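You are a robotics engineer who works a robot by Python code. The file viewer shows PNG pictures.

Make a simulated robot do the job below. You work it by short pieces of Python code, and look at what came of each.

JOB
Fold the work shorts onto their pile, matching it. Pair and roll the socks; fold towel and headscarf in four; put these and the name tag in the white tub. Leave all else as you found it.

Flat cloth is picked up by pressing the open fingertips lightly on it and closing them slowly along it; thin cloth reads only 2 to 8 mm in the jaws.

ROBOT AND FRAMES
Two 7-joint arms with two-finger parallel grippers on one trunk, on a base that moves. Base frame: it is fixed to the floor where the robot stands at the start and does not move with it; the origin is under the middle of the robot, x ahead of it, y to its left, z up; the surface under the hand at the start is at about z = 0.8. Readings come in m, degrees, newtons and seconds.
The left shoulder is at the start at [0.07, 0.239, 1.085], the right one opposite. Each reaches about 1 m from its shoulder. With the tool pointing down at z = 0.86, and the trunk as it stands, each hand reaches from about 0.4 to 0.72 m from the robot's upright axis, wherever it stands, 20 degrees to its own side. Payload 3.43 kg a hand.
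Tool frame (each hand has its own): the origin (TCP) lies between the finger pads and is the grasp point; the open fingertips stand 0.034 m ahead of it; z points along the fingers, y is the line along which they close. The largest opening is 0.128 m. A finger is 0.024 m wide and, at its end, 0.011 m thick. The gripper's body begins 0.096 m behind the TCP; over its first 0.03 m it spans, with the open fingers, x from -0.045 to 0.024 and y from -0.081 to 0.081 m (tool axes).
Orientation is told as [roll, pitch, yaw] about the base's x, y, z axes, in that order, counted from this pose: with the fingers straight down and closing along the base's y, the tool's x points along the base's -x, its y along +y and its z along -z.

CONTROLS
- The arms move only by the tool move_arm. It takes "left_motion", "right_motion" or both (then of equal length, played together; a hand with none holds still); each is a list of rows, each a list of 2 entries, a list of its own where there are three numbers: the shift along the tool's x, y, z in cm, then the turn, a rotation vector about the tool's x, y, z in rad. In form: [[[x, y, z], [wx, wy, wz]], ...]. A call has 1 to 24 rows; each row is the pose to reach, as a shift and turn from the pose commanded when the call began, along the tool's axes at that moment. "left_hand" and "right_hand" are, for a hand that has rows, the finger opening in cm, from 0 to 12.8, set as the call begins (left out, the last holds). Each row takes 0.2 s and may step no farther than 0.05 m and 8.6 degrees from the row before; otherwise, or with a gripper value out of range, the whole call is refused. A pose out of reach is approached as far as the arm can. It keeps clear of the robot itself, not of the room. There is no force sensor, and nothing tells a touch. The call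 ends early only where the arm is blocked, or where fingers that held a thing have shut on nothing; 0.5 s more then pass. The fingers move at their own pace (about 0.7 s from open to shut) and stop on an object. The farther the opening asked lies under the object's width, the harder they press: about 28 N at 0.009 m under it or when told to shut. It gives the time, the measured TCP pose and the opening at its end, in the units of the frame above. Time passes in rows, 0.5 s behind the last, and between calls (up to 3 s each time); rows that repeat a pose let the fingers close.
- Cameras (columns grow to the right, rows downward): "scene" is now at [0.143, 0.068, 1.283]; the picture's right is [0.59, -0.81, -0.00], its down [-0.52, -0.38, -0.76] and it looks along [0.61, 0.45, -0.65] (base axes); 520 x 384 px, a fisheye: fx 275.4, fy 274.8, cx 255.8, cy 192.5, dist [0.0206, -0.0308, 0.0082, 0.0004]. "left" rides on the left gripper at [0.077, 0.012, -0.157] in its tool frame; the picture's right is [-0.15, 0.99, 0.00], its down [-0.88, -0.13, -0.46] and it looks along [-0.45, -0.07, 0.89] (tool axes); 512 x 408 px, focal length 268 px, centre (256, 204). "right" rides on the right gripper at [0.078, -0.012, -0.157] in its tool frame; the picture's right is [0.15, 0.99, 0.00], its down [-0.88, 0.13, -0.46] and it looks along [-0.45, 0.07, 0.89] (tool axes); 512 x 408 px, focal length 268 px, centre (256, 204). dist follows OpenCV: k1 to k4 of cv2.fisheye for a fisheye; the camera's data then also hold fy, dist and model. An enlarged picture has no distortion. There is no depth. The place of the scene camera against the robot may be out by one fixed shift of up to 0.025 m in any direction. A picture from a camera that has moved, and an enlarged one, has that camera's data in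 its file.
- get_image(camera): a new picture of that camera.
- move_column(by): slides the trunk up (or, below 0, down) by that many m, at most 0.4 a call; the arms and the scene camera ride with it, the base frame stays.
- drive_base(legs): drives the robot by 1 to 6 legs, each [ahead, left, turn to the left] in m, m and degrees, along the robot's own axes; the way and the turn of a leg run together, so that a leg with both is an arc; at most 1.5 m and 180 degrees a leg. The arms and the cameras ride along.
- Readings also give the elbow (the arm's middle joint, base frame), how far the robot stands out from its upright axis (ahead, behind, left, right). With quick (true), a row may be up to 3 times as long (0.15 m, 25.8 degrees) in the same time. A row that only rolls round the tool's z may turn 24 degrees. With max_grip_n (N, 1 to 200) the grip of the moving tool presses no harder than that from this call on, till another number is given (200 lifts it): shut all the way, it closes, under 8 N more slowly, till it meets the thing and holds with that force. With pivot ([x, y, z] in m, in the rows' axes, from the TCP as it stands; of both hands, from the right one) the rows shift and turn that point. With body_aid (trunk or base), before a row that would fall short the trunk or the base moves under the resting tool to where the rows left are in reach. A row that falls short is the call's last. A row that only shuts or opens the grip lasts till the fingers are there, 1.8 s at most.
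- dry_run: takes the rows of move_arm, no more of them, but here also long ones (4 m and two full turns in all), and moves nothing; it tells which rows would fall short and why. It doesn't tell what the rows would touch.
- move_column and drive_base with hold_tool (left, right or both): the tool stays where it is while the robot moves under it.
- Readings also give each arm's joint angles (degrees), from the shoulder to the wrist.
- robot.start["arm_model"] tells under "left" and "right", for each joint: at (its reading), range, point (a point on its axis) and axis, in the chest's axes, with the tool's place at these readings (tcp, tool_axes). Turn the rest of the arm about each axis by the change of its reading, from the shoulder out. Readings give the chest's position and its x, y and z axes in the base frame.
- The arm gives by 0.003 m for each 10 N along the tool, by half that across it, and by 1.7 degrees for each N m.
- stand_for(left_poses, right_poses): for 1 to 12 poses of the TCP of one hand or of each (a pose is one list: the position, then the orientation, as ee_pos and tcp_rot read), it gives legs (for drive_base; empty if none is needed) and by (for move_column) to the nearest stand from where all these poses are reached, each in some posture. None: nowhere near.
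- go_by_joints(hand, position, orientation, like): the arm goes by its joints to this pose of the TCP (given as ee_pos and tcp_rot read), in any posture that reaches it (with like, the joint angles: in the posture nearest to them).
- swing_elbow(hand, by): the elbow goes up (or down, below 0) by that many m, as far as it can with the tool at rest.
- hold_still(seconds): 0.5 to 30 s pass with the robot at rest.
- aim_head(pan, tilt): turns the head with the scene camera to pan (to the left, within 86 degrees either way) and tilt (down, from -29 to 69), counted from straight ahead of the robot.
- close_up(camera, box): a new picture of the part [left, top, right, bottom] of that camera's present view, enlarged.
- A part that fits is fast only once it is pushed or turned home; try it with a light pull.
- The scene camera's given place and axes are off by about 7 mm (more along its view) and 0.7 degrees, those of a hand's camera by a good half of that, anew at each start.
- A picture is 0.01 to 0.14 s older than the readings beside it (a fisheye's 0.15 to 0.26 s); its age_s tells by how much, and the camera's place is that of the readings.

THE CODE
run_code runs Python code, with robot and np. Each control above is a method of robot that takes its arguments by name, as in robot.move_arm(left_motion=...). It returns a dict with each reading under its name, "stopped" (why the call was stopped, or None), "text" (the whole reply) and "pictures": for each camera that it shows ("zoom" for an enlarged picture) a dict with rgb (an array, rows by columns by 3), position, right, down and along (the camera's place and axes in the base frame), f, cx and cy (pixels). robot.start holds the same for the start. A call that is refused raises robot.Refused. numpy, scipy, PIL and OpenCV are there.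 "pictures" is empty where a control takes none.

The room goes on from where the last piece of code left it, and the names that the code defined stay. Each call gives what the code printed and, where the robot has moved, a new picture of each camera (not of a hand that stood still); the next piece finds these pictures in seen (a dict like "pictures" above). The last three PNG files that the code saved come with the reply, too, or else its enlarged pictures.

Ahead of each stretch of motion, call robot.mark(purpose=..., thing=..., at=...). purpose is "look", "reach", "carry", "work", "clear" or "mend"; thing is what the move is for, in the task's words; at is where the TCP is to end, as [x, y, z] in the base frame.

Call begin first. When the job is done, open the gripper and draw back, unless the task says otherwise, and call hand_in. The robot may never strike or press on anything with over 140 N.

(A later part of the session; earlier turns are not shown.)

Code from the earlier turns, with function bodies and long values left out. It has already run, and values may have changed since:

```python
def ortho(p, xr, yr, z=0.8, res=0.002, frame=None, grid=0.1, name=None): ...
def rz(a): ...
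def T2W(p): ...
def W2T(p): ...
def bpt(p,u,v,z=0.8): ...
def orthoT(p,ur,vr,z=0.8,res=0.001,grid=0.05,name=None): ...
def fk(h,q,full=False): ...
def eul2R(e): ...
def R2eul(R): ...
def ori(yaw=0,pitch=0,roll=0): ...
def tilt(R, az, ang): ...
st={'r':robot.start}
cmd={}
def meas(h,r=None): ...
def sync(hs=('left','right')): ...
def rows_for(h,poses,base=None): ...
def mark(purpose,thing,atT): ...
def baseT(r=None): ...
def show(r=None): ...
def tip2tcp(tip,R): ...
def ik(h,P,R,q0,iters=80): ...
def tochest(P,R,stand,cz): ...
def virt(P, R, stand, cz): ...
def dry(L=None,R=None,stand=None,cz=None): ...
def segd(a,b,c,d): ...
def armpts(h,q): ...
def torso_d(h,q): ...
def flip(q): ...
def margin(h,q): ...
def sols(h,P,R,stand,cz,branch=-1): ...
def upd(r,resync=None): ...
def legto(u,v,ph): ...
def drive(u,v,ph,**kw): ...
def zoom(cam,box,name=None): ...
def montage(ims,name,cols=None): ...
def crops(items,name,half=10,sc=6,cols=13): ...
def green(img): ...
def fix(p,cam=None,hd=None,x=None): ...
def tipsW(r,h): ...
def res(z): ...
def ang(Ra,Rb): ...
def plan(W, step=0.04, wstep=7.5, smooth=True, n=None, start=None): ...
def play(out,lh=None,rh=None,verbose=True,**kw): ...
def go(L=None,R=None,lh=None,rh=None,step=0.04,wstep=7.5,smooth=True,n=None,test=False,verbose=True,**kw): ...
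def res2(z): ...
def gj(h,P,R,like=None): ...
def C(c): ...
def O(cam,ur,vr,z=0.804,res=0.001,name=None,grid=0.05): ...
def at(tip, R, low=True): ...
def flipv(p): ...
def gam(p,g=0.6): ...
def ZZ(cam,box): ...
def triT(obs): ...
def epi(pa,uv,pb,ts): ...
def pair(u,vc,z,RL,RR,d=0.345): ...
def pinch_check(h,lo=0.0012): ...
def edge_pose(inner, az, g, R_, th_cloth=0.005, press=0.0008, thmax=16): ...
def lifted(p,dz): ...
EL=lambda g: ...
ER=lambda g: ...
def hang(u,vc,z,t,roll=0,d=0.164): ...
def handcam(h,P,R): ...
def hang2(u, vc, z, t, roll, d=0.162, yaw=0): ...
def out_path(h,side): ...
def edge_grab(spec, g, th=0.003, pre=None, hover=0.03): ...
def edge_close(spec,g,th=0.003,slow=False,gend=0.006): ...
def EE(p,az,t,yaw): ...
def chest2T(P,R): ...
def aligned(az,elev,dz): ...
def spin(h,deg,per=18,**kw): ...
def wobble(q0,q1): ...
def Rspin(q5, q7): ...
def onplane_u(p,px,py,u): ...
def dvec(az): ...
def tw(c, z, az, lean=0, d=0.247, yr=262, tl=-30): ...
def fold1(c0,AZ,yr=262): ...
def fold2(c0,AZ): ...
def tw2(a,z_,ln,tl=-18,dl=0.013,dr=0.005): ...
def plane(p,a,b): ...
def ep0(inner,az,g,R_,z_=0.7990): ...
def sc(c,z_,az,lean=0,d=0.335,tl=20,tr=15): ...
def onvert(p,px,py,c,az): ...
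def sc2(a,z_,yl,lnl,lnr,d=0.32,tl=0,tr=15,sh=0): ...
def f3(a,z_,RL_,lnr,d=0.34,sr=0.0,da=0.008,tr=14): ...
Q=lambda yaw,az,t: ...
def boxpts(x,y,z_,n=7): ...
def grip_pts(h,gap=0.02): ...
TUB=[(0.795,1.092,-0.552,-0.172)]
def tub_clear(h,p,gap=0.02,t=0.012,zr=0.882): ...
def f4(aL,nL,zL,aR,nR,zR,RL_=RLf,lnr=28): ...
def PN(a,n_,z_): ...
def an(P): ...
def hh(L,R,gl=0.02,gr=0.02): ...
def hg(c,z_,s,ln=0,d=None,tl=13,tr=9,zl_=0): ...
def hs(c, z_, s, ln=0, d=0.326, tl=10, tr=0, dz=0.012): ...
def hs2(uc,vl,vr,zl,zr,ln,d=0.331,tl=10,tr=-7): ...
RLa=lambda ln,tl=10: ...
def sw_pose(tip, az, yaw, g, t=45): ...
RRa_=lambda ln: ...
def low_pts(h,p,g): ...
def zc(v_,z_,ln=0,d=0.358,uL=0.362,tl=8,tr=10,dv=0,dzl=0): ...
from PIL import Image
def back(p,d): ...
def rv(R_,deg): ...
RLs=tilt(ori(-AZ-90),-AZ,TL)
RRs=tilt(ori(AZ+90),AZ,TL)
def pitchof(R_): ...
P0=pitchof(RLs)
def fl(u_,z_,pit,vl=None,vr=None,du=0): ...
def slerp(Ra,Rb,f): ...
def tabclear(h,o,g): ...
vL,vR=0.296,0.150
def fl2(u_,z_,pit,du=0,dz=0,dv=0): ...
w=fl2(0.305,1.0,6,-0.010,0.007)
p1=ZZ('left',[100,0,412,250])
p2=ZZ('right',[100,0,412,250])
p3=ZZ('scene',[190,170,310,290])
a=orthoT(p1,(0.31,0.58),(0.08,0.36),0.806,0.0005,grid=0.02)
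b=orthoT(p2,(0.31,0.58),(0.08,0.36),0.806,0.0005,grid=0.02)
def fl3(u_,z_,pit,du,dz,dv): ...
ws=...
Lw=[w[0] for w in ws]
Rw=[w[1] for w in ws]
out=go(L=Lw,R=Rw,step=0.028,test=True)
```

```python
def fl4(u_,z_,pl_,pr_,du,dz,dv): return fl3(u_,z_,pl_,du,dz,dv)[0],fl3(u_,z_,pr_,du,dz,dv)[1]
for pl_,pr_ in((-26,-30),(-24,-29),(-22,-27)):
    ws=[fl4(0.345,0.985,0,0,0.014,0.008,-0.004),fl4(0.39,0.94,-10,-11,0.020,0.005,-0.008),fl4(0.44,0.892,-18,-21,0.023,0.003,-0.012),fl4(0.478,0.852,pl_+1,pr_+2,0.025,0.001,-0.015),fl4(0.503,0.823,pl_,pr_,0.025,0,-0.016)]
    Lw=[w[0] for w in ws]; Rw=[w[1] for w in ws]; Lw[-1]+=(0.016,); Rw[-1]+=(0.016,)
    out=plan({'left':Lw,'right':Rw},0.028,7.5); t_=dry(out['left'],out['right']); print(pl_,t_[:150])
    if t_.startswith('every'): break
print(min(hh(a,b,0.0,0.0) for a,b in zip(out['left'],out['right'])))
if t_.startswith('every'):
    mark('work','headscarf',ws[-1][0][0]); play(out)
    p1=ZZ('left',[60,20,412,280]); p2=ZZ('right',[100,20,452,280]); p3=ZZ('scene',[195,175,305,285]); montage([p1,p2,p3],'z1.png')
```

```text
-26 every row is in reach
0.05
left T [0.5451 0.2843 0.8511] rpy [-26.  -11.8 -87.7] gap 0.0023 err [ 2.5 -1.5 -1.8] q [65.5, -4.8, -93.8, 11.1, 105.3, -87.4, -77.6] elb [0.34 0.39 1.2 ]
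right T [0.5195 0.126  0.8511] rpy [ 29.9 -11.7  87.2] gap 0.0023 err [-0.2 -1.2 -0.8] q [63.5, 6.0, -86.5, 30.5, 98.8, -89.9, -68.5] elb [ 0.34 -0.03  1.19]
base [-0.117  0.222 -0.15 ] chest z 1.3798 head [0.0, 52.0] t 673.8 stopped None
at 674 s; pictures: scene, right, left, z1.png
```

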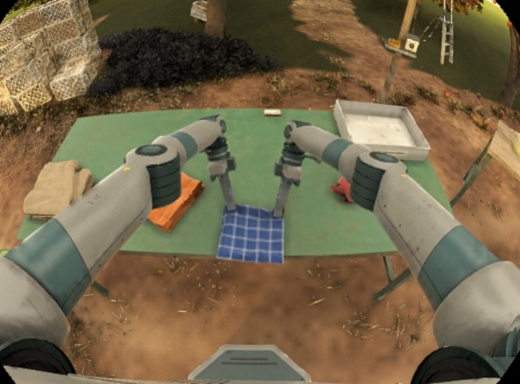

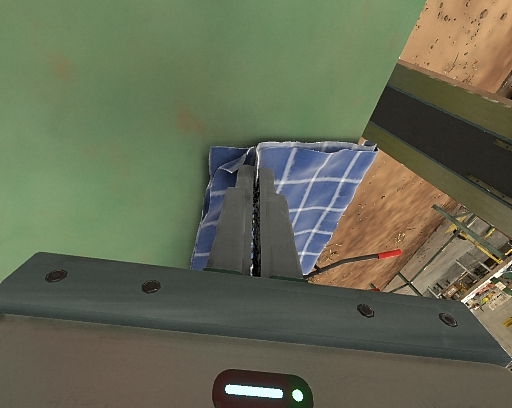

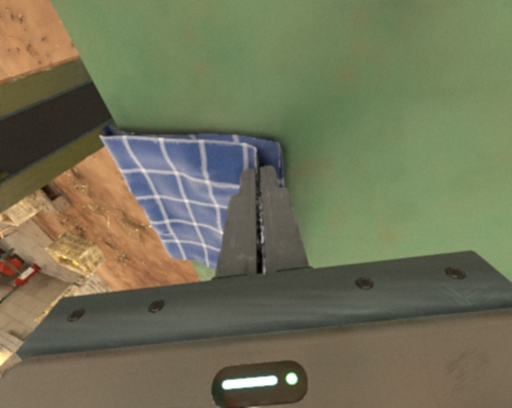

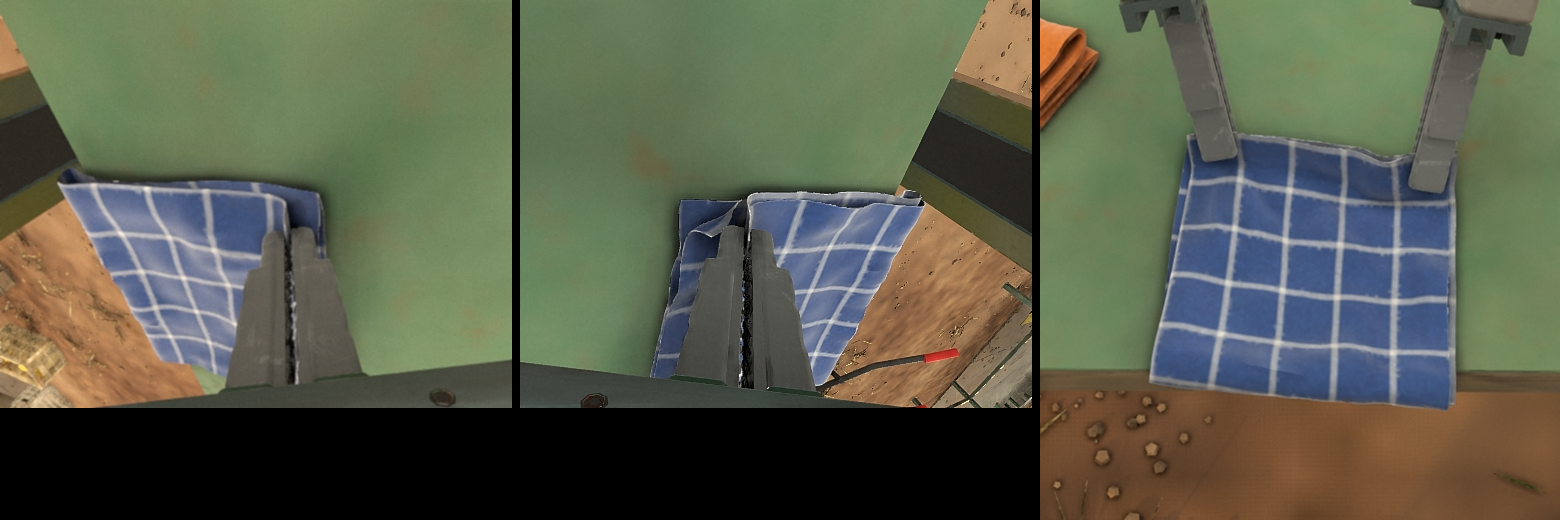

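```python
ws=[fl4(0.502,0.826,-25,-29,0.024,0,-0.016),fl4(0.522,0.826,-14,-17,0.022,0,-0.016),fl4(0.548,0.826,-3,-5,0.018,0,-0.016),fl4(0.545,0.86,6,6,0.015,0,-0.016),fl4(0.50,0.90,22,22,0.01,0,-0.014)]
Lw=[w[0] for w in ws]; Rw=[w[1] for w in ws]
for k,s in((0,0.0012),(1,0.012),(2,0.014)): Lw[k]+=(s,); Rw[k]+=(s,)
out=plan({'left':Lw,'right':Rw},0.03,7.5); print(len(out['left']),dry(out['left'],out['right'])[:200])
mark('clear','headscarf',ws[-1][0][0]); play(out,lh=3,rh=3)
p1=ZZ('left',[20,20,372,280]); p2=ZZ('right',[140,20,492,280]); p3=ZZ('scene',[195,175,305,285]); montage([p1,p2,p3],'z1.png')
```

```text
11 every row is in reach
left T [0.4966 0.2877 0.931 ] rpy [ 23.   -9.5 -97.4] gap 0.0302 err [-0.9 -0.1  0.1] q [72.8, 29.5, -104.0, 105.1, 45.9, -59.1, -5.4] elb [0.32 0.64 1.26]
right T [0.4868 0.1279 0.9313] rpy [-22.9  -9.3  97.4] gap 0.0302 err [-0.7 -1.3  0.4] q [65.2, 34.2, -93.9, 108.0, 44.0, -64.4, -12.3] elb [ 0.29 -0.23  1.22]
base [-0.117  0.222 -0.15 ] chest z 1.3796 head [0.0, 52.0] t 677.3 stopped None
at 677 s; pictures: scene, right, left, z1.png
```

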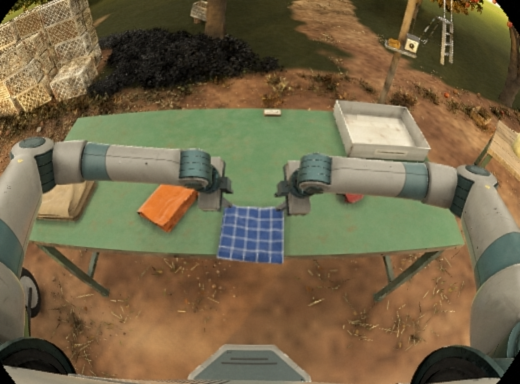

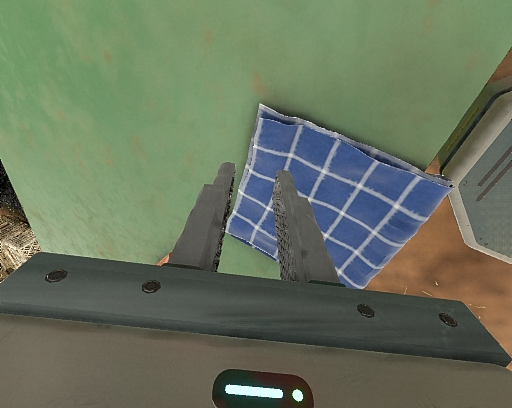

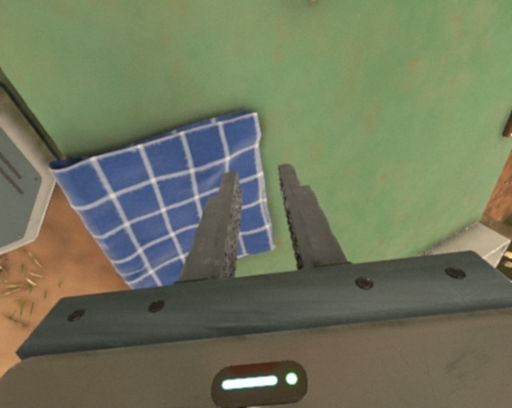

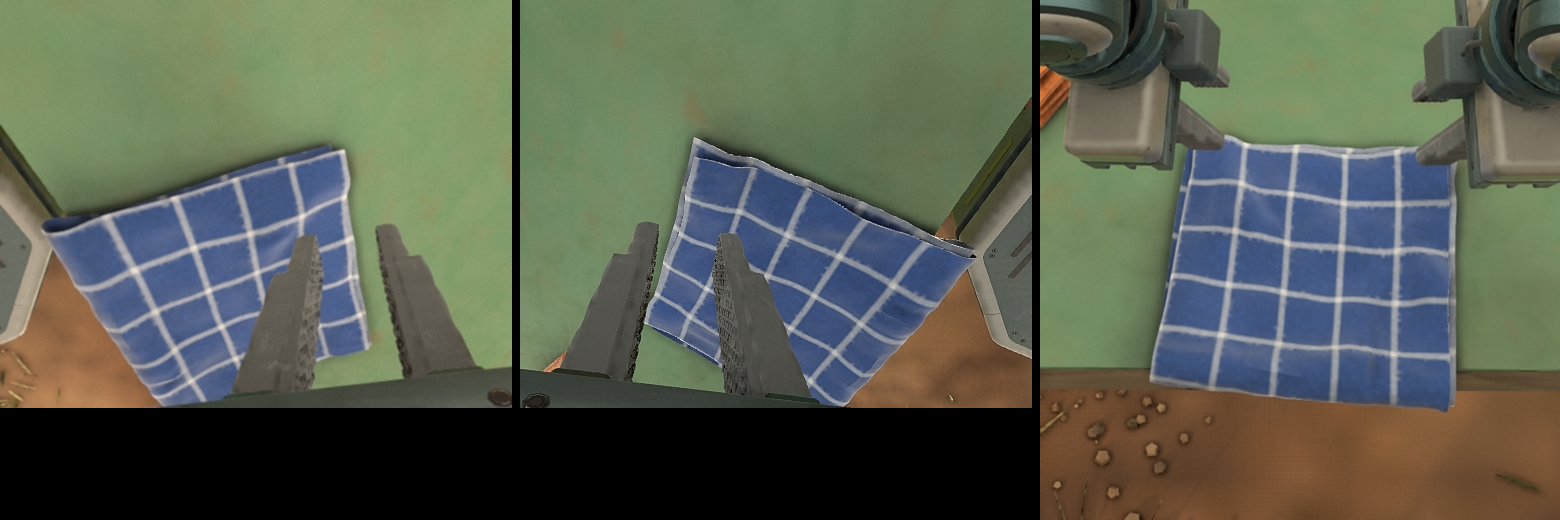

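```python
print('spine L',triT([(p1,42,228),(p3,111,381)]),'spine R',triT([(p2,455,257),(p3,408,410)]))
print('far L',triT([(p1,345,149),(p2,127,324)]),'far R',triT([(p1,371,348),(p2,176,138)]))
pt=ZZ('scene',[322,80,442,180]); Image.fromarray(pt['rgb']).resize((1040,int(1040*pt['rgb'].shape[0]/pt['rgb'].shape[1]))).save('z1.png'); print(pt['rgb'].shape, TUB)
print({k:v for k,v in st['r'].items() if 'stand' in k or 'out' in k})
```

```text
spine L (array([0.3634, 0.316 , 0.808 ]), 2.1) spine R (array([0.3466, 0.1239, 0.801 ]), 1.8)
far L (array([0.5509, 0.2989, 0.8102]), 4.0) far R (array([0.5365, 0.1064, 0.8187]), 1.9)
(520, 520, 3) [(0.795, 1.092, -0.552, -0.172)]
{"left joints allow a turn about the tool's z of": [200.0, -250.0], "right joints allow a turn about the tool's z of": [250.0, -200.0], 'stands out': [0.65, 0.3, 0.5, 0.52]}
at 677 s; pictures: z1.png
```

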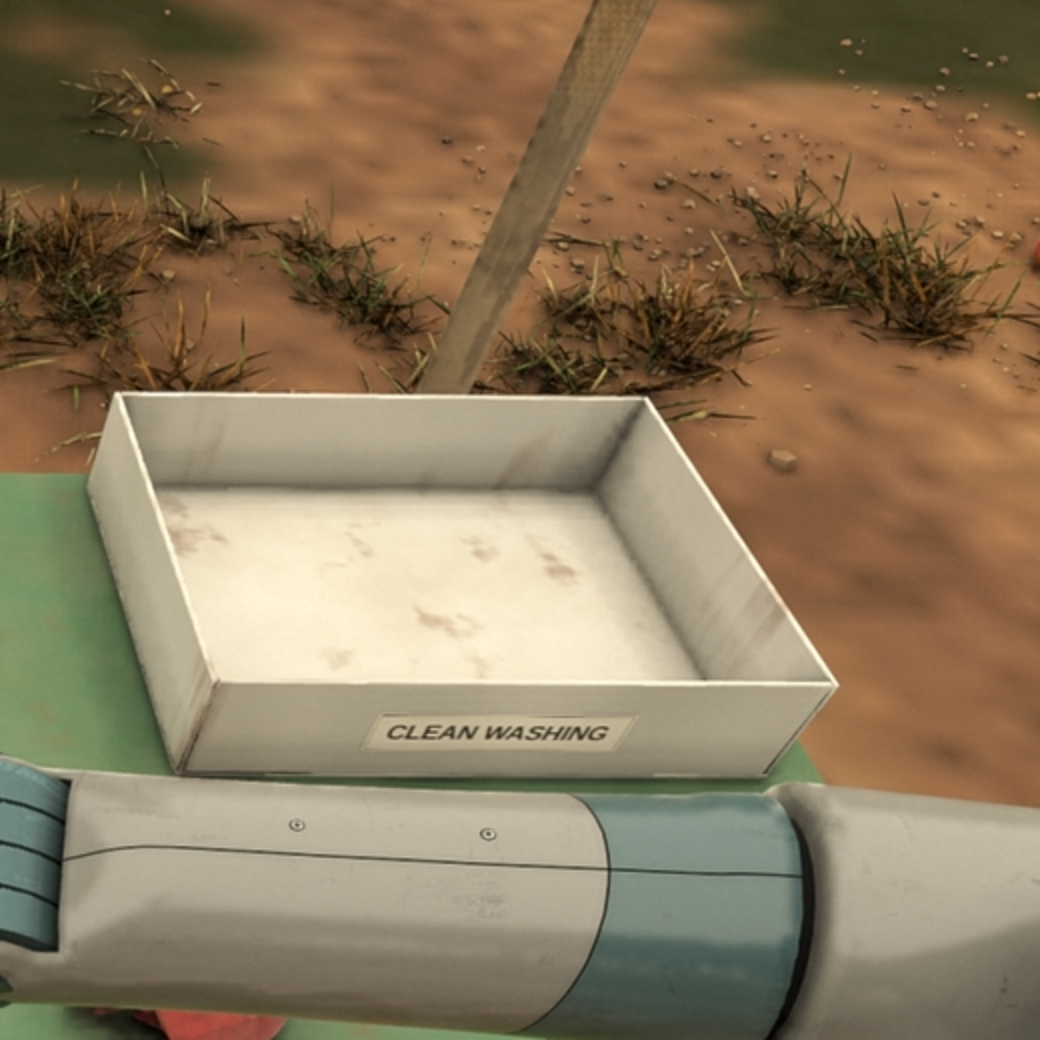

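```python
for n,(x,y) in dict(nearL=(176,773),nearR=(765,778),farL=(88,487)).items(): print('foot',n,bpt(pt,x/2,y/2,0.8005).round(3))
print('floor farR',bpt(pt,594/2,490/2,0.805).round(3))
for z in(0.88,0.89,0.895,0.90):
    print(z,[tuple(bpt(pt,x/2,y/2,z)[:2].round(3).tolist()) for x,y in[(218,681),(837,685),(117,393),(648,398)]])
```

```text
foot nearL [ 0.796 -0.172  0.8  ]
foot nearR [ 0.796 -0.548  0.8  ]
foot farL [ 1.088 -0.168  0.8  ]
floor farR [ 1.085 -0.54   0.805]
0.88 [(0.794, -0.173), (0.796, -0.545), (1.086, -0.168), (1.088, -0.542)]
0.89 [(0.783, -0.168), (0.785, -0.534), (1.071, -0.163), (1.073, -0.531)]
0.895 [(0.777, -0.165), (0.779, -0.529), (1.064, -0.16), (1.065, -0.526)]
0.9 [(0.772, -0.162), (0.774, -0.523), (1.056, -0.157), (1.057, -0.52)]
at 677 s; pictures: none, as the robot has not moved
```

```python
TUB[0]=(0.790,1.090,-0.550,-0.168)
print(bpt(p1,42,228,0.808),bpt(p2,455,257,0.801))
d0=at((0.43,0.268,0.8015),ori(-93)); d1=at((0.4165,0.268,0.8015),ori(-89))
mid=((d0[0]+d1[0])/2,ori(-91))
o1=plan({'left':[lifted(d0,0.02),d0+(0.009,)]},0.03)['left']
vL,vR=0.292,0.150
pre=fl(0.305,0.818,P0)
o2=plan({'left':[lifted(d1,0.02)+(0.012,),at((0.37,0.285,0.86),slerp(d1[1],RLs,0.4)),at((0.315,0.292,0.84),slerp(d1[1],RLs,0.85)),pre[0]]},0.035,7.5,start={'left':d1})['left']
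oL=o1+[d0,d0,mid,d1,d1]+o2
oR=plan({'right':[at((0.42,0.115,0.885),slerp(cmd['right'][1],RRs,0.3)),at((0.325,0.13,0.85),slerp(cmd['right'][1],RRs,0.8)),pre[1]]},0.035,7.5,n=len(oL))['right']
print(len(o1),len(oL),min(hh(a,b,0.05,0.06) for a,b in zip(oL,oR)),tabclear('left',o2[3:],0.055),tabclear('right',oR,0.06))
print(dry(oL[:24],oR[:24]))
```

```text
[0.36393615 0.31501176 0.808     ] [0.34608364 0.12304199 0.801     ]
6 23 0.021 0.026 0.02
every row is in reach
at 677 s; pictures: scene
```

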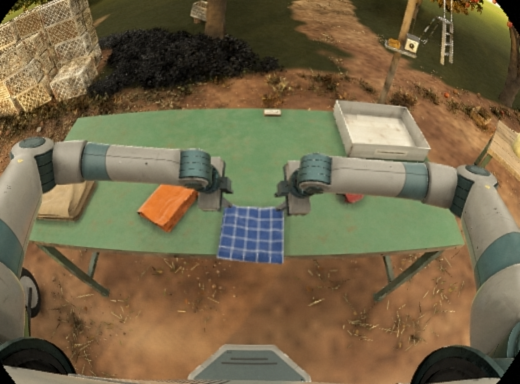

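```python
d0=at((0.437,0.268,0.8015),ori(-94)); d1=at((0.419,0.268,0.8015),ori(-88.6))
mid=((d0[0]+d1[0])/2,ori(-91.3))
o1=plan({'left':[lifted(d0,0.02),d0+(0.009,)]},0.03)['left']
o2=plan({'left':[lifted(d1,0.02)+(0.012,),at((0.37,0.288,0.86),slerp(d1[1],RLs,0.4)),at((0.315,0.294,0.84),slerp(d1[1],RLs,0.85)),pre[0]]},0.035,7.5,start={'left':d1})['left']
oL=o1+[d0,d0,mid,d1,d1]+o2
oR=plan({'right':[at((0.43,0.095,0.885),slerp(cmd['right'][1],RRs,0.3)),at((0.325,0.12,0.85),slerp(cmd['right'][1],RRs,0.8)),pre[1]]},0.035,7.5,n=len(oL))['right']
print(min(hh(a,b,0.05,0.06) for a,b in zip(oL,oR)))
k=len(o1)+7
mark('work','headscarf',d1[0]); play({'left':oL[:k],'right':oR[:k]},verbose=False)
mark('reach','headscarf',pre[0][0]); play({'left':oL[k:],'right':oR[k:]},lh=5.5,rh=5.5)
p1=ZZ('left',[130,30,400,245]); p2=ZZ('right',[112,30,382,245]); p3=ZZ('scene',[200,195,300,290])
montage([p1,p2,p3],'z1.png')
```

```text
0.033
left T [0.2724 0.2987 0.8274] rpy [  74.    0. -102.] gap 0.0552 err [-0.7 -0.1  0. ] q [35.2, 25.8, -124.1, 107.7, -53.0, -96.0, 24.4] elb [0.17 0.62 1.04]
right T [0.2734 0.142  0.827 ] rpy [-73.9  -0.2 102.1] gap 0.0552 err [ 0.4 -1.2 -0.4] q [23.7, 31.1, -107.4, 107.7, -60.4, -83.9, 16.9] elb [ 0.1  -0.21  1.03]
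base [-0.117  0.222 -0.15 ] chest z 1.3803 head [0.0, 52.0] t 684.0 stopped None
at 684 s; pictures: scene, right, left, z1.png
```

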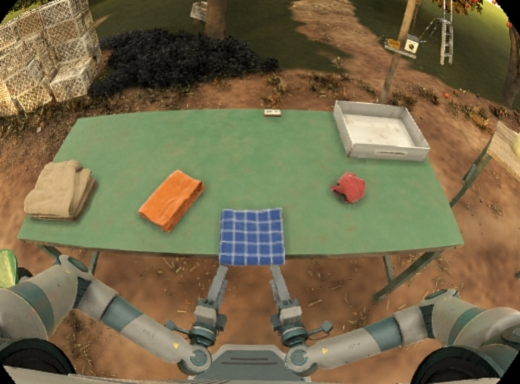

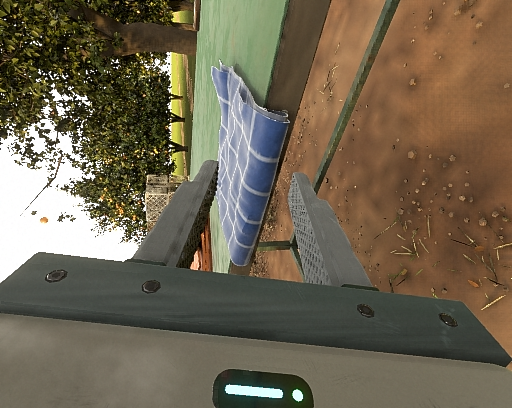

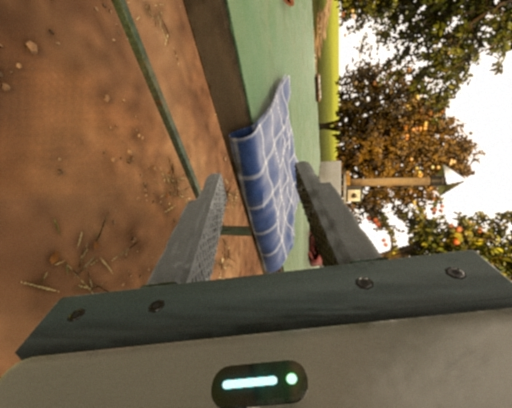

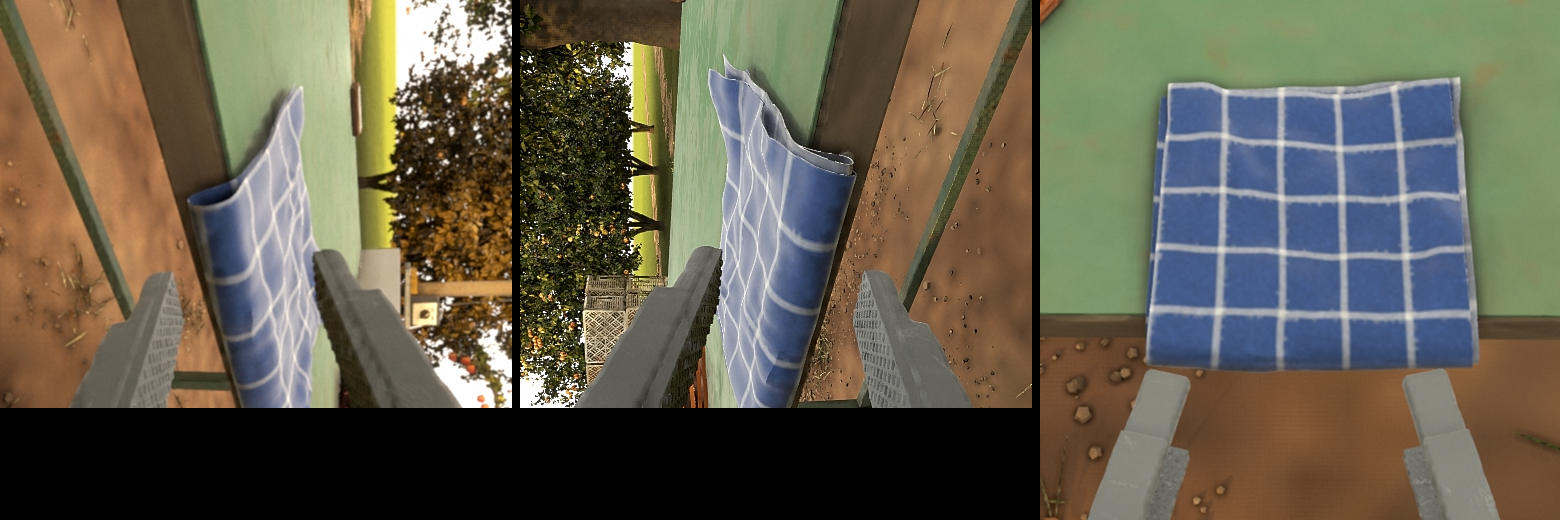

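```python
print('spine L',triT([(p1,189,201),(p3,107,360)]),'spine R',triT([(p2,335,173),(p3,432,366)]))
vL,vR=0.286,0.142
def tb(u_,z_,pit,vc=-0.435):
    h=(vL-vR)/2; return fl(u_,z_,pit,vc+h,vc-h)
sq=[(0.80,1.09,25),(0.95,1.09,28),(1.055,1.07,32),(1.06,1.0,32),(1.02,0.975,32),(0.96,0.92,32),(0.91,0.865,30),(0.875,0.825,28),(0.85,0.85,15),(0.85,0.95,10)]
ws=[tb(*s) for s in sq]
print([(tub_clear('left',w[0]),tub_clear('right',w[1])) for w in ws])
for stand in[(0.19,-0.435,0),(0.17,-0.435,0),(0.17,-0.35,0)]:
  for cz in(1.38,1.33):
    print(stand,cz,dry([w[0] for w in ws],[w[1] for w in ws],stand,cz)[:400].replace('\n',' | '))
```

```text
spine L (array([0.3521, 0.3114, 0.7842]), 2.3) spine R (array([0.3508, 0.1171, 0.7812]), 1.9)
[(0.197, 0.197), (0.236, 0.197), (0.179, 0.176), (0.11, 0.107), (0.107, 0.082), (0.099, 0.031), (0.047, 0.008), (0.006, 0.0), (0.006, 0.006), (0.068, 0.064)]
(0.19, -0.435, 0) 1.38 every row is in reach
(0.19, -0.435, 0) 1.33 every row is in reach
(0.17, -0.435, 0) 1.38 every row is in reach
(0.17, -0.435, 0) 1.33 every row is in reach
(0.17, -0.35, 0) 1.38 every row is in reach
(0.17, -0.35, 0) 1.33 every row is in reach
at 684 s; pictures: scene
```

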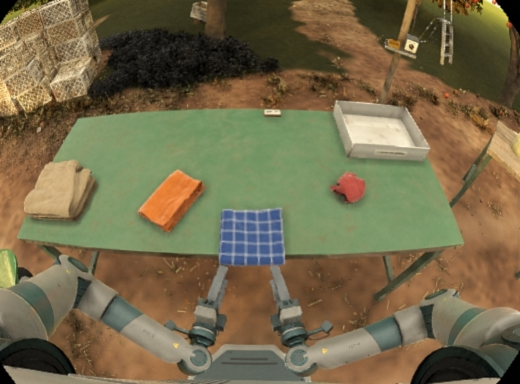

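```python
g0=fl(0.3635,0.799,P0); mid=fl(0.33,0.801,P0)
mark('reach','headscarf',g0[0][0])
out=plan({'left':[mid[0],g0[0]+(0.012,)],'right':[mid[1],g0[1]+(0.012,)]},0.018)
play(out,lh=6.6,rh=6.6,verbose=False)
play({'left':[g0[0]]*2,'right':[g0[1]]*2},lh=0,rh=0,max_grip_n=30)
p1=ZZ('left',[170,60,350,230]); p2=ZZ('right',[170,60,350,230]); p3=ZZ('scene',[200,195,300,290])
montage([p1,p2,p3],'z1.png')
```

```text
left T [0.331  0.2914 0.8097] rpy [  74.1   -0.2 -102.1] gap 0.0034 err [-0.5 -1.4  1.3] q [35.7, 25.8, -117.5, 100.9, -51.0, -86.5, 26.0] elb [0.17 0.62 1.05]
right T [0.3316 0.1342 0.8087] rpy [-7.450e+01 -1.000e-01  1.021e+02] gap 0.0132 err [ 0.1 -1.1  0.3] q [27.5, 30.6, -105.5, 101.1, -57.5, -78.0, 21.6] elb [ 0.12 -0.21  1.04]
base [-0.117  0.222 -0.15 ] chest z 1.3806 head [0.0, 52.0] t 687.1 stopped None
at 687 s; pictures: scene, right, left, z1.png
```

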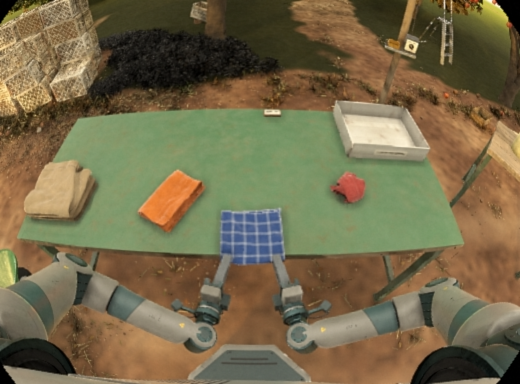

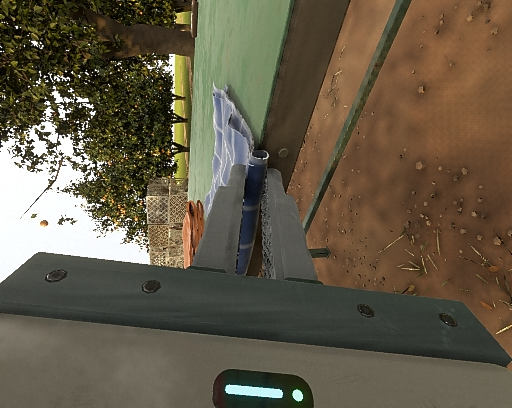

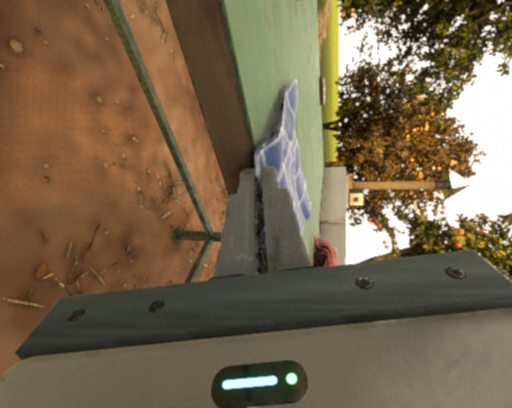

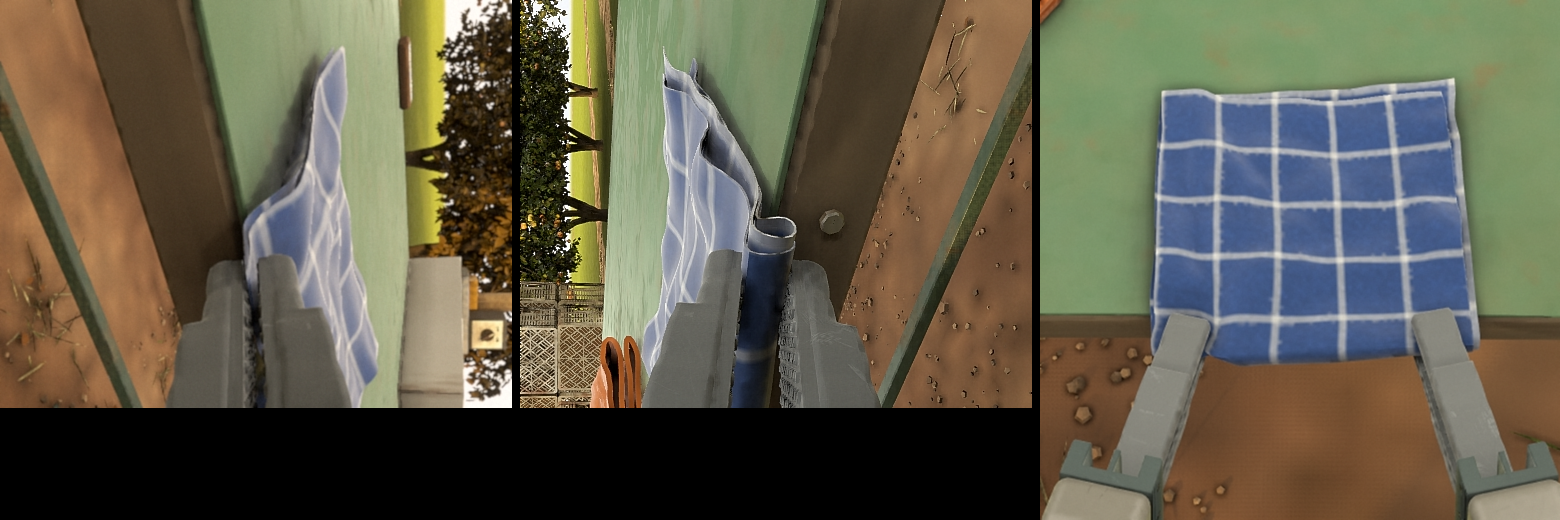

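```python
r=robot.get_image(camera='right'); print({k:r[k] for k in r if 'gap' in k or 'clock' in k}); print(r['text'][:300])
p2=ZZ('right',[205,115,305,215]); p3=ZZ('scene',[255,240,300,285]); p4=ZZ('scene',[205,240,250,285]); montage([p2,p3,p4],'z1.png')
```

```text
{}
taken
at 687 s; pictures: z1.png
```

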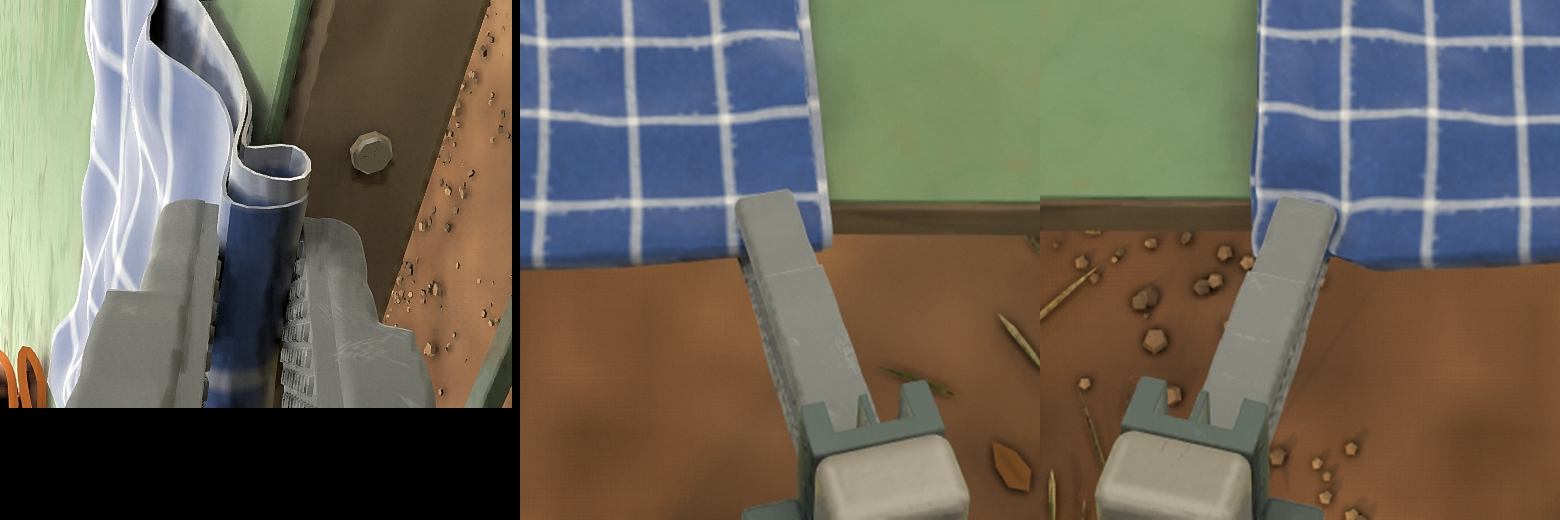

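```python
play({'right':[cmd['right']]},rh=0,max_grip_n=200)
p2=ZZ('right',[205,115,305,215]); p1=ZZ('left',[205,115,305,215]); p3=ZZ('scene',[200,195,300,290]); montage([p1,p2,p3],'z1.png')
```

```text
left T [0.3309 0.2915 0.8097] rpy [  74.1   -0.2 -102.1] gap 0.0034 err [-0.7 -1.3  1.3] q [35.7, 25.8, -117.5, 100.9, -51.0, -86.5, 26.0] elb [0.17 0.62 1.05]
right T [0.3314 0.1341 0.8087] rpy [-7.450e+01 -1.000e-01  1.021e+02] gap 0.0132 err [-0.1 -1.1  0.3] q [27.5, 30.6, -105.6, 101.1, -57.5, -78.0, 21.6] elb [ 0.12 -0.21  1.04]
base [-0.117  0.222 -0.15 ] chest z 1.3805 head [0.0, 52.0] t 687.4 stopped None
at 687 s; pictures: scene, z1.png
```

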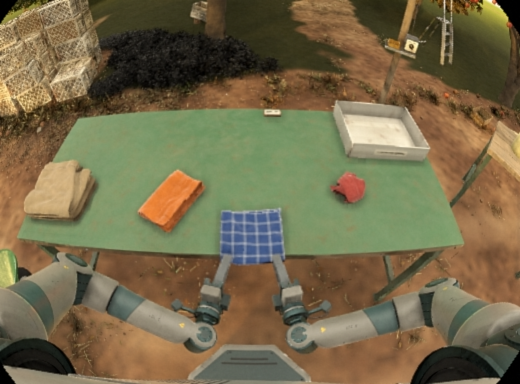

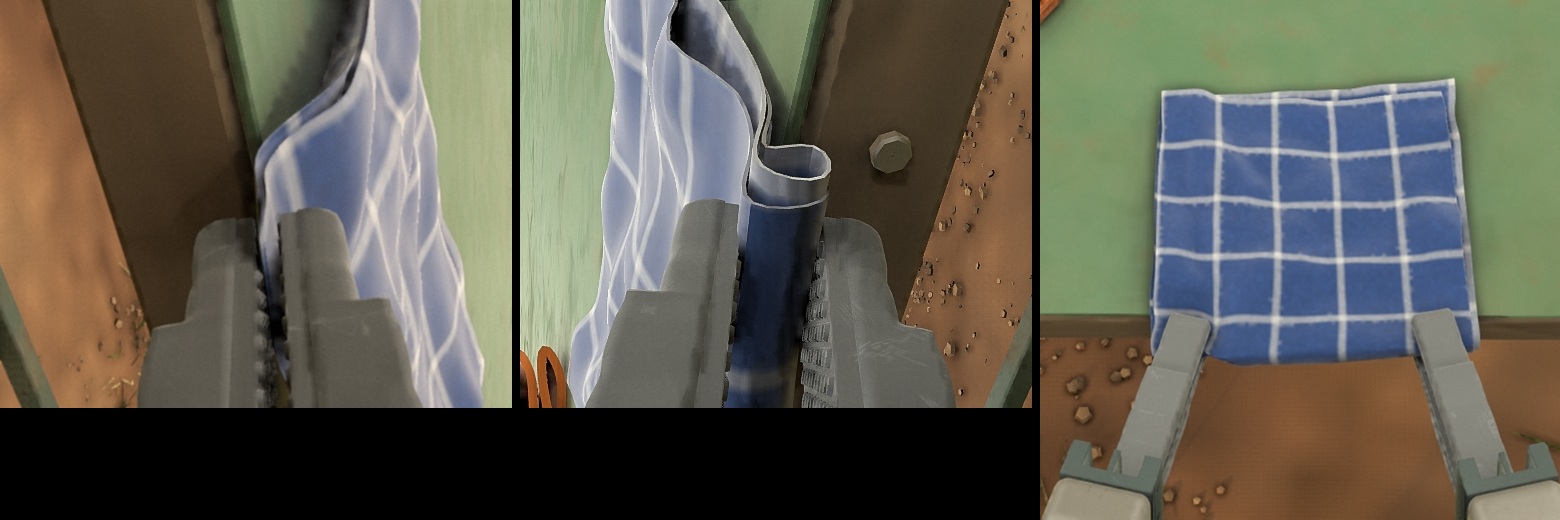

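```python
ws=[fl(0.356,0.825,68),fl(0.36,0.865,56)]
mark('carry','headscarf',(0.87,-0.43,0.85))
go(L=[w[0] for w in ws],R=[w[1] for w in ws],step=0.02,wstep=6)
p2=ZZ('right',[150,60,330,230]); p1=ZZ('left',[180,60,360,230]); p3=ZZ('scene',[200,195,300,290]); montage([p1,p2,p3],'z1.png')
```

```text
left T [0.3325 0.2917 0.884 ] rpy [  56.7   -3.8 -101.4] gap 0.0032 err [ 0.1 -1.1  0.4] q [44.3, 31.4, -112.0, 123.5, -26.1, -86.4, 13.8] elb [0.21 0.66 1.1 ]
right T [0.3325 0.1341 0.8833] rpy [-56.6  -3.9 101.4] gap 0.0132 err [ 0.1 -1.1 -0.3] q [35.3, 36.1, -100.8, 124.3, -28.6, -80.4, 5.8] elb [ 0.16 -0.24  1.08]
base [-0.117  0.222 -0.15 ] chest z 1.3799 head [0.0, 52.0] t 688.8 stopped None
at 689 s; pictures: scene, right, left, z1.png
```

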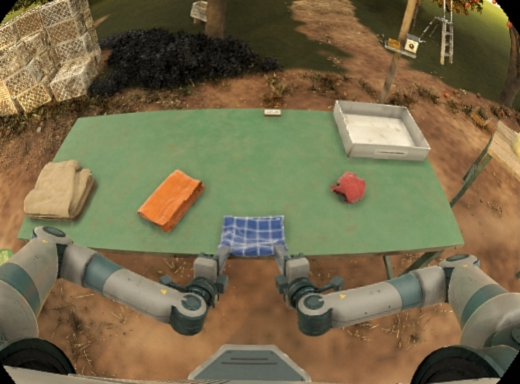

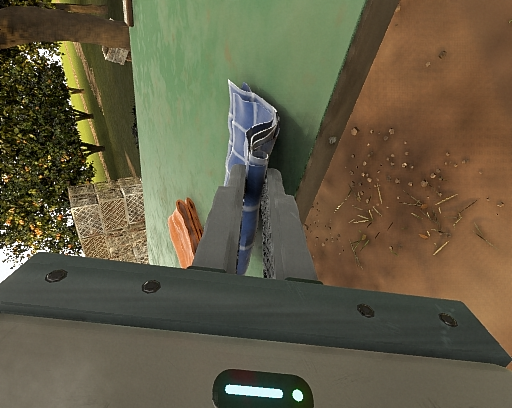

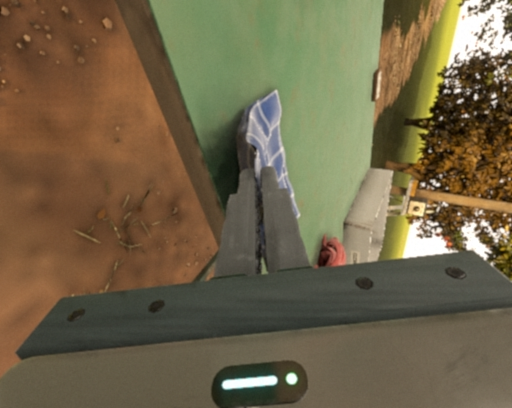

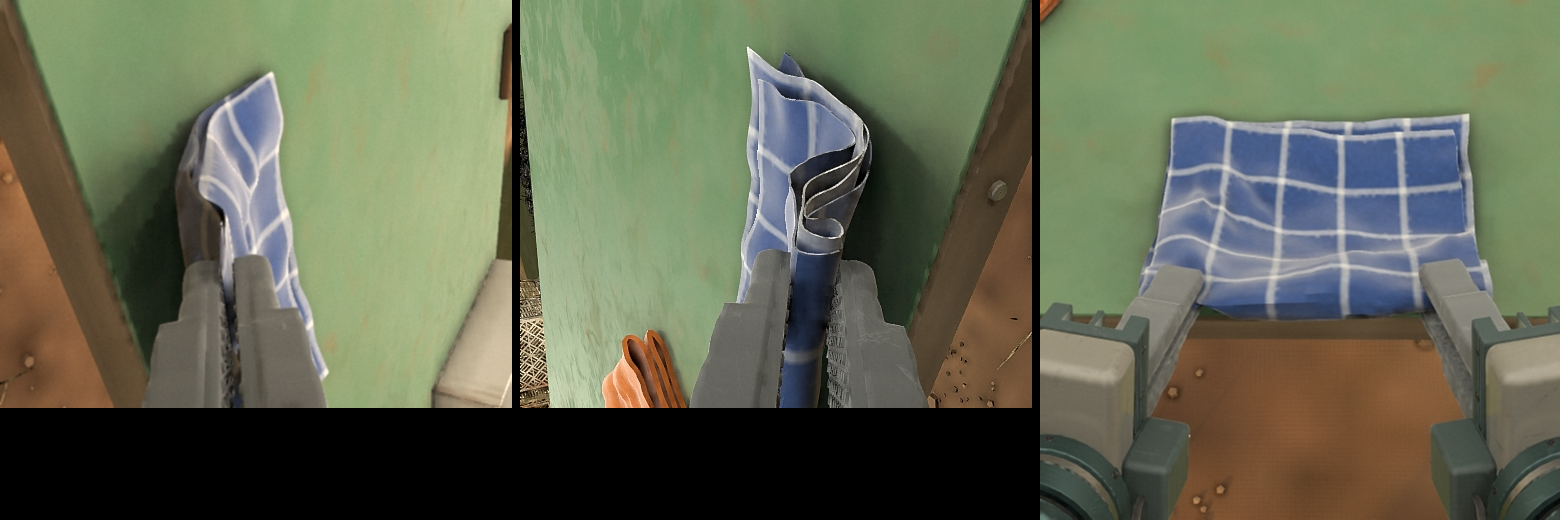

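```python
pz=ZZ('scene',[330,220,480,330]); Image.fromarray(pz['rgb']).resize((1040,1040)).save('z1.png')
a=orthoT(pz,(0.2,1.3),(-0.9,0.1),0.0,0.0013,grid=0.1); a.save('z2.png')
```

```text
at 689 s; pictures: z1.png, z2.png
```

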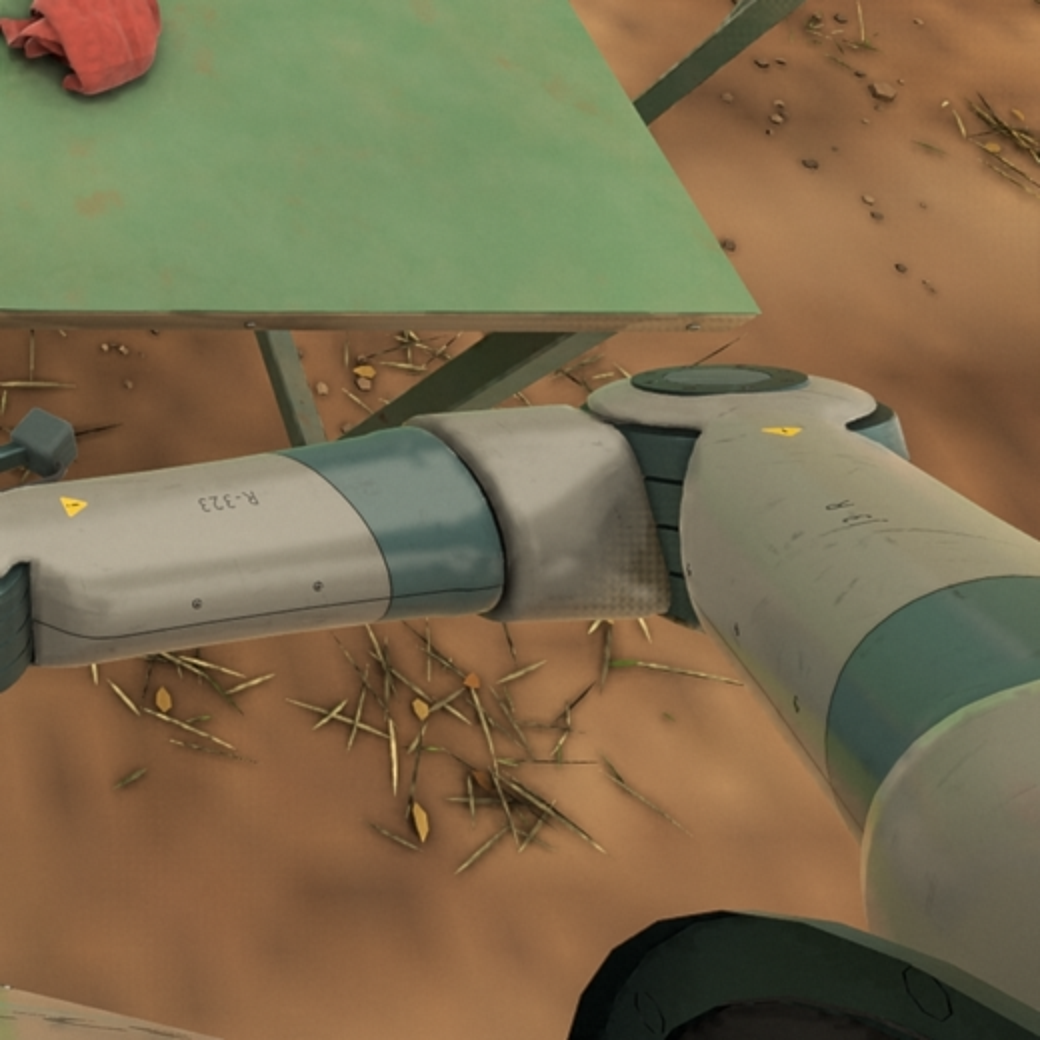

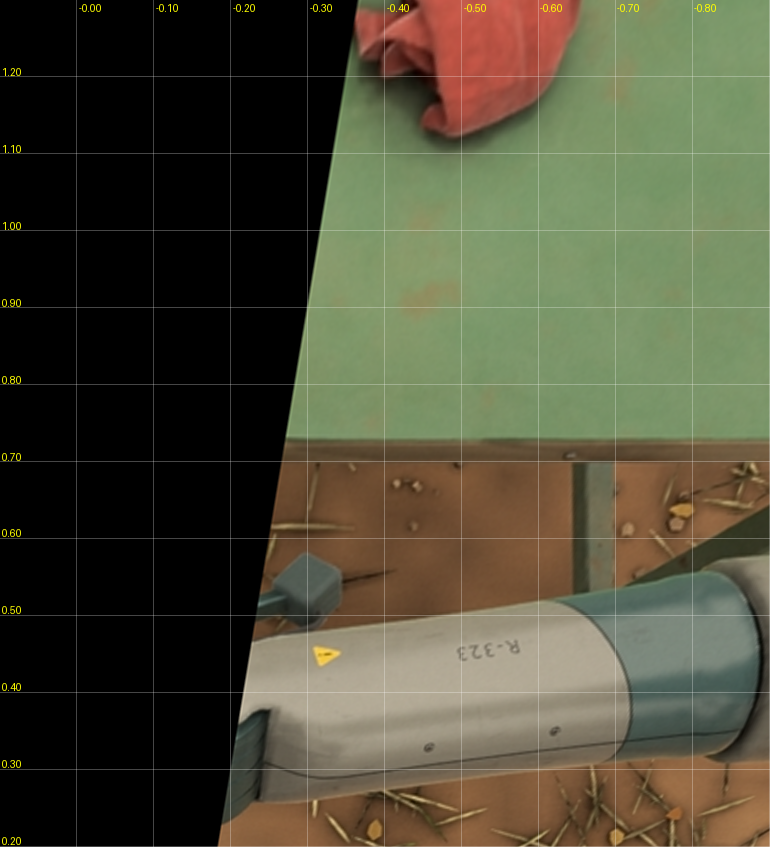

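```python
S=C('scene')
print('foot',bpt(S,376,300,0.0).round(3),'left foot',bpt(S,107,295,0.0).round(3))
for z in(0.3,0.5,0.6,0.7): print(z,bpt(pz,610/2,335/2,z).round(3),bpt(pz,490/2,335/2,z).round(3))
print('base front',[bpt(S,x,y,z).round(3) for x,y in((232,346),(272,346),(188,380),(312,380)) for z in (0.2,)])
for stand in[(0.12,-0.43,0),(0.10,-0.43,0),(0.17,-0.25,-12),(0.17,-0.20,-18),(0.15,-0.25,-12)]:
  for cz in(1.38,1.32):
    print(stand,cz,dry([w[0] for w in [tb(*s) for s in sq]],[w[1] for w in [tb(*s) for s in sq]],stand,cz)[:200].replace('\n',' | '))
```

```text
foot [ 0.404 -0.538 -0.   ] left foot [0.406 1.118 0.   ]
0.3 [ 0.568 -0.91   0.3  ] [ 0.567 -0.764  0.3  ]
0.5 [ 0.484 -0.733  0.5  ] [ 0.483 -0.61   0.5  ]
0.6 [ 0.442 -0.645  0.6  ] [ 0.441 -0.533  0.6  ]
0.7 [ 0.4   -0.556  0.7  ] [ 0.399 -0.456  0.7  ]
base front [array([0.154, 0.307, 0.2  ]), array([0.156, 0.118, 0.2  ]), array([-0.03 ,  0.509,  0.2  ]), array([-0.025, -0.067,  0.2  ])]
(0.12, -0.43, 0) 1.38 every row is in reach
(0.12, -0.43, 0) 1.32 every row is in reach
(0.1, -0.43, 0) 1.38 left hand would fall short: row 4 (row 4: the arm is stretched; short by 0.016 m and 0.0 degrees; another posture of the arm reaches the last pose; with body_aid the robot looks for a place from which
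(0.1, -0.43, 0) 1.32 every row is in reach
(0.17, -0.25, -12) 1.38 every row is in reach
(0.17, -0.25, -12) 1.32 every row is in reach
(0.17, -0.2, -18) 1.38 right hand would fall short: row 4 (row 4: the arm is stretched; short by 0.035 m and 0.0 degrees; another posture of the arm reaches the last pose; with body_aid the robot looks for a place from whic
(0.17, -0.2, -18) 1.32 every row is in reach
(0.15, -0.25, -12) 1.38 every row is in reach
(0.15, -0.25, -12) 1.32 every row is in reach
at 689 s; pictures: scene
```

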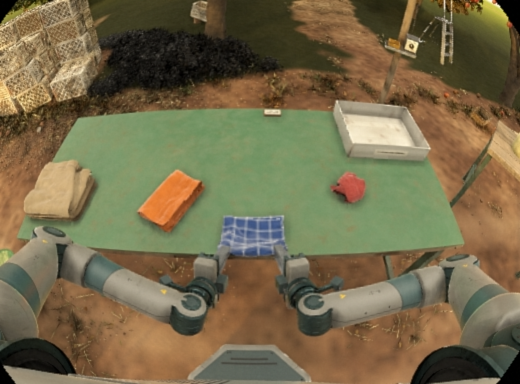

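```python
VC=-0.424
def tb(u_,z_,pit,vc=None):
    vc=VC if vc is None else vc
    h=(vL-vR)/2; return fl(u_,z_,pit,vc+h,vc-h)
sq=[(0.85,1.10,25),(1.035,1.085,28),(1.04,0.992,28),(0.995,0.972,28),(0.945,0.93,28),(0.905,0.88,27),(0.88,0.845,25),(0.87,0.826,24),(0.862,0.86,14),(0.86,0.95,10)]
ws=[tb(*s) for s in sq]
print([(tub_clear('left',w[0],0.03,0.007),tub_clear('right',w[1],0.034,0.007)) for w in ws])
stand=(0.165,-0.235,-13)
print(dry([w[0] for w in ws],[w[1] for w in ws],stand,1.38)[:300])
ws=[fl(0.38,0.93,42),fl(0.43,1.01,32),fl(0.52,1.10,25)]
mark('carry','headscarf',tb(0.87,0.826,24)[0][0])
go(L=[w[0] for w in ws],R=[w[1] for w in ws],step=0.035,verbose=False)
```

```text
[(0.207, 0.206), (0.201, 0.191), (0.115, 0.101), (0.119, 0.082), (0.113, 0.047), (0.056, 0.025), (0.022, 0.018), (0.005, 0.003), (0.02, 0.018), (0.072, 0.069)]
every row is in reach
at 692 s; pictures: scene, right, left
```

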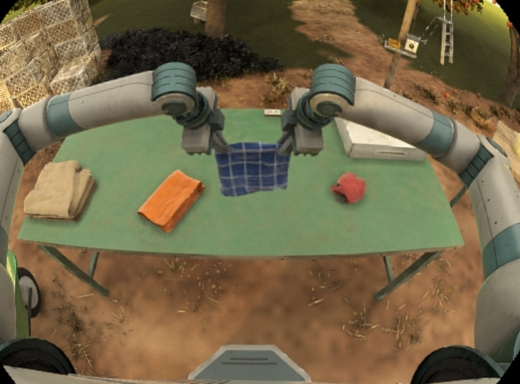

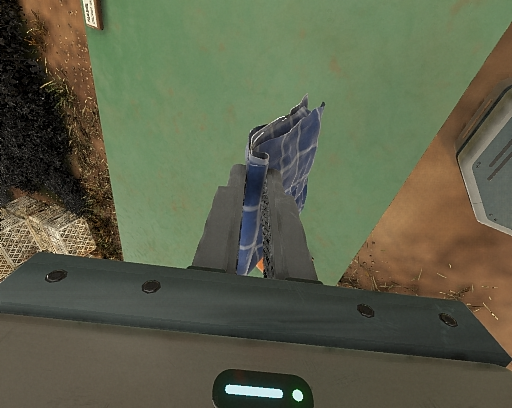

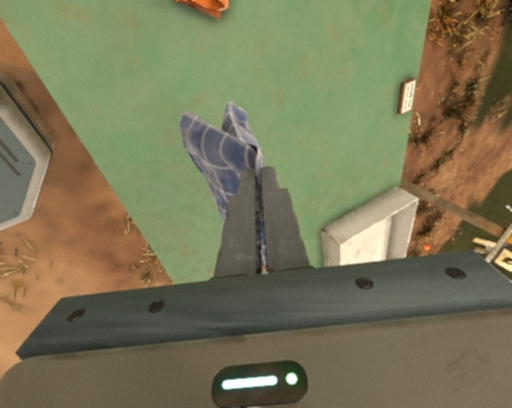

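```python
drive(0.165,-0.235,-13); show()
p2=ZZ('right',[150,30,400,230]); p1=ZZ('left',[110,30,360,230]); p3=ZZ('scene',[170,100,370,250]); montage([p1,p2,p3],'z1.png')
```

```text
left T [ 0.7913 -0.3043  1.1294] rpy [  26.    -8.9 -110.8] gap 0.0032 err [0. 0. 0.] q [81.5, 33.2, -85.5, 116.2, 60.1, -78.1, -11.5] elb [0.7  0.1  1.33]
right T [ 0.7563 -0.458   1.1295] rpy [-26.  -9.  85.] gap 0.0132 err [0. 0. 0.] q [73.1, 34.2, -74.5, 117.0, 57.8, -84.8, -17.3] elb [ 0.48 -0.77  1.28]
base [  0.171  -0.234 -13.25 ] chest z 1.381 head [0.0, 52.0] t 698.5 stopped None
at 699 s; pictures: scene, right, left, z1.png
```

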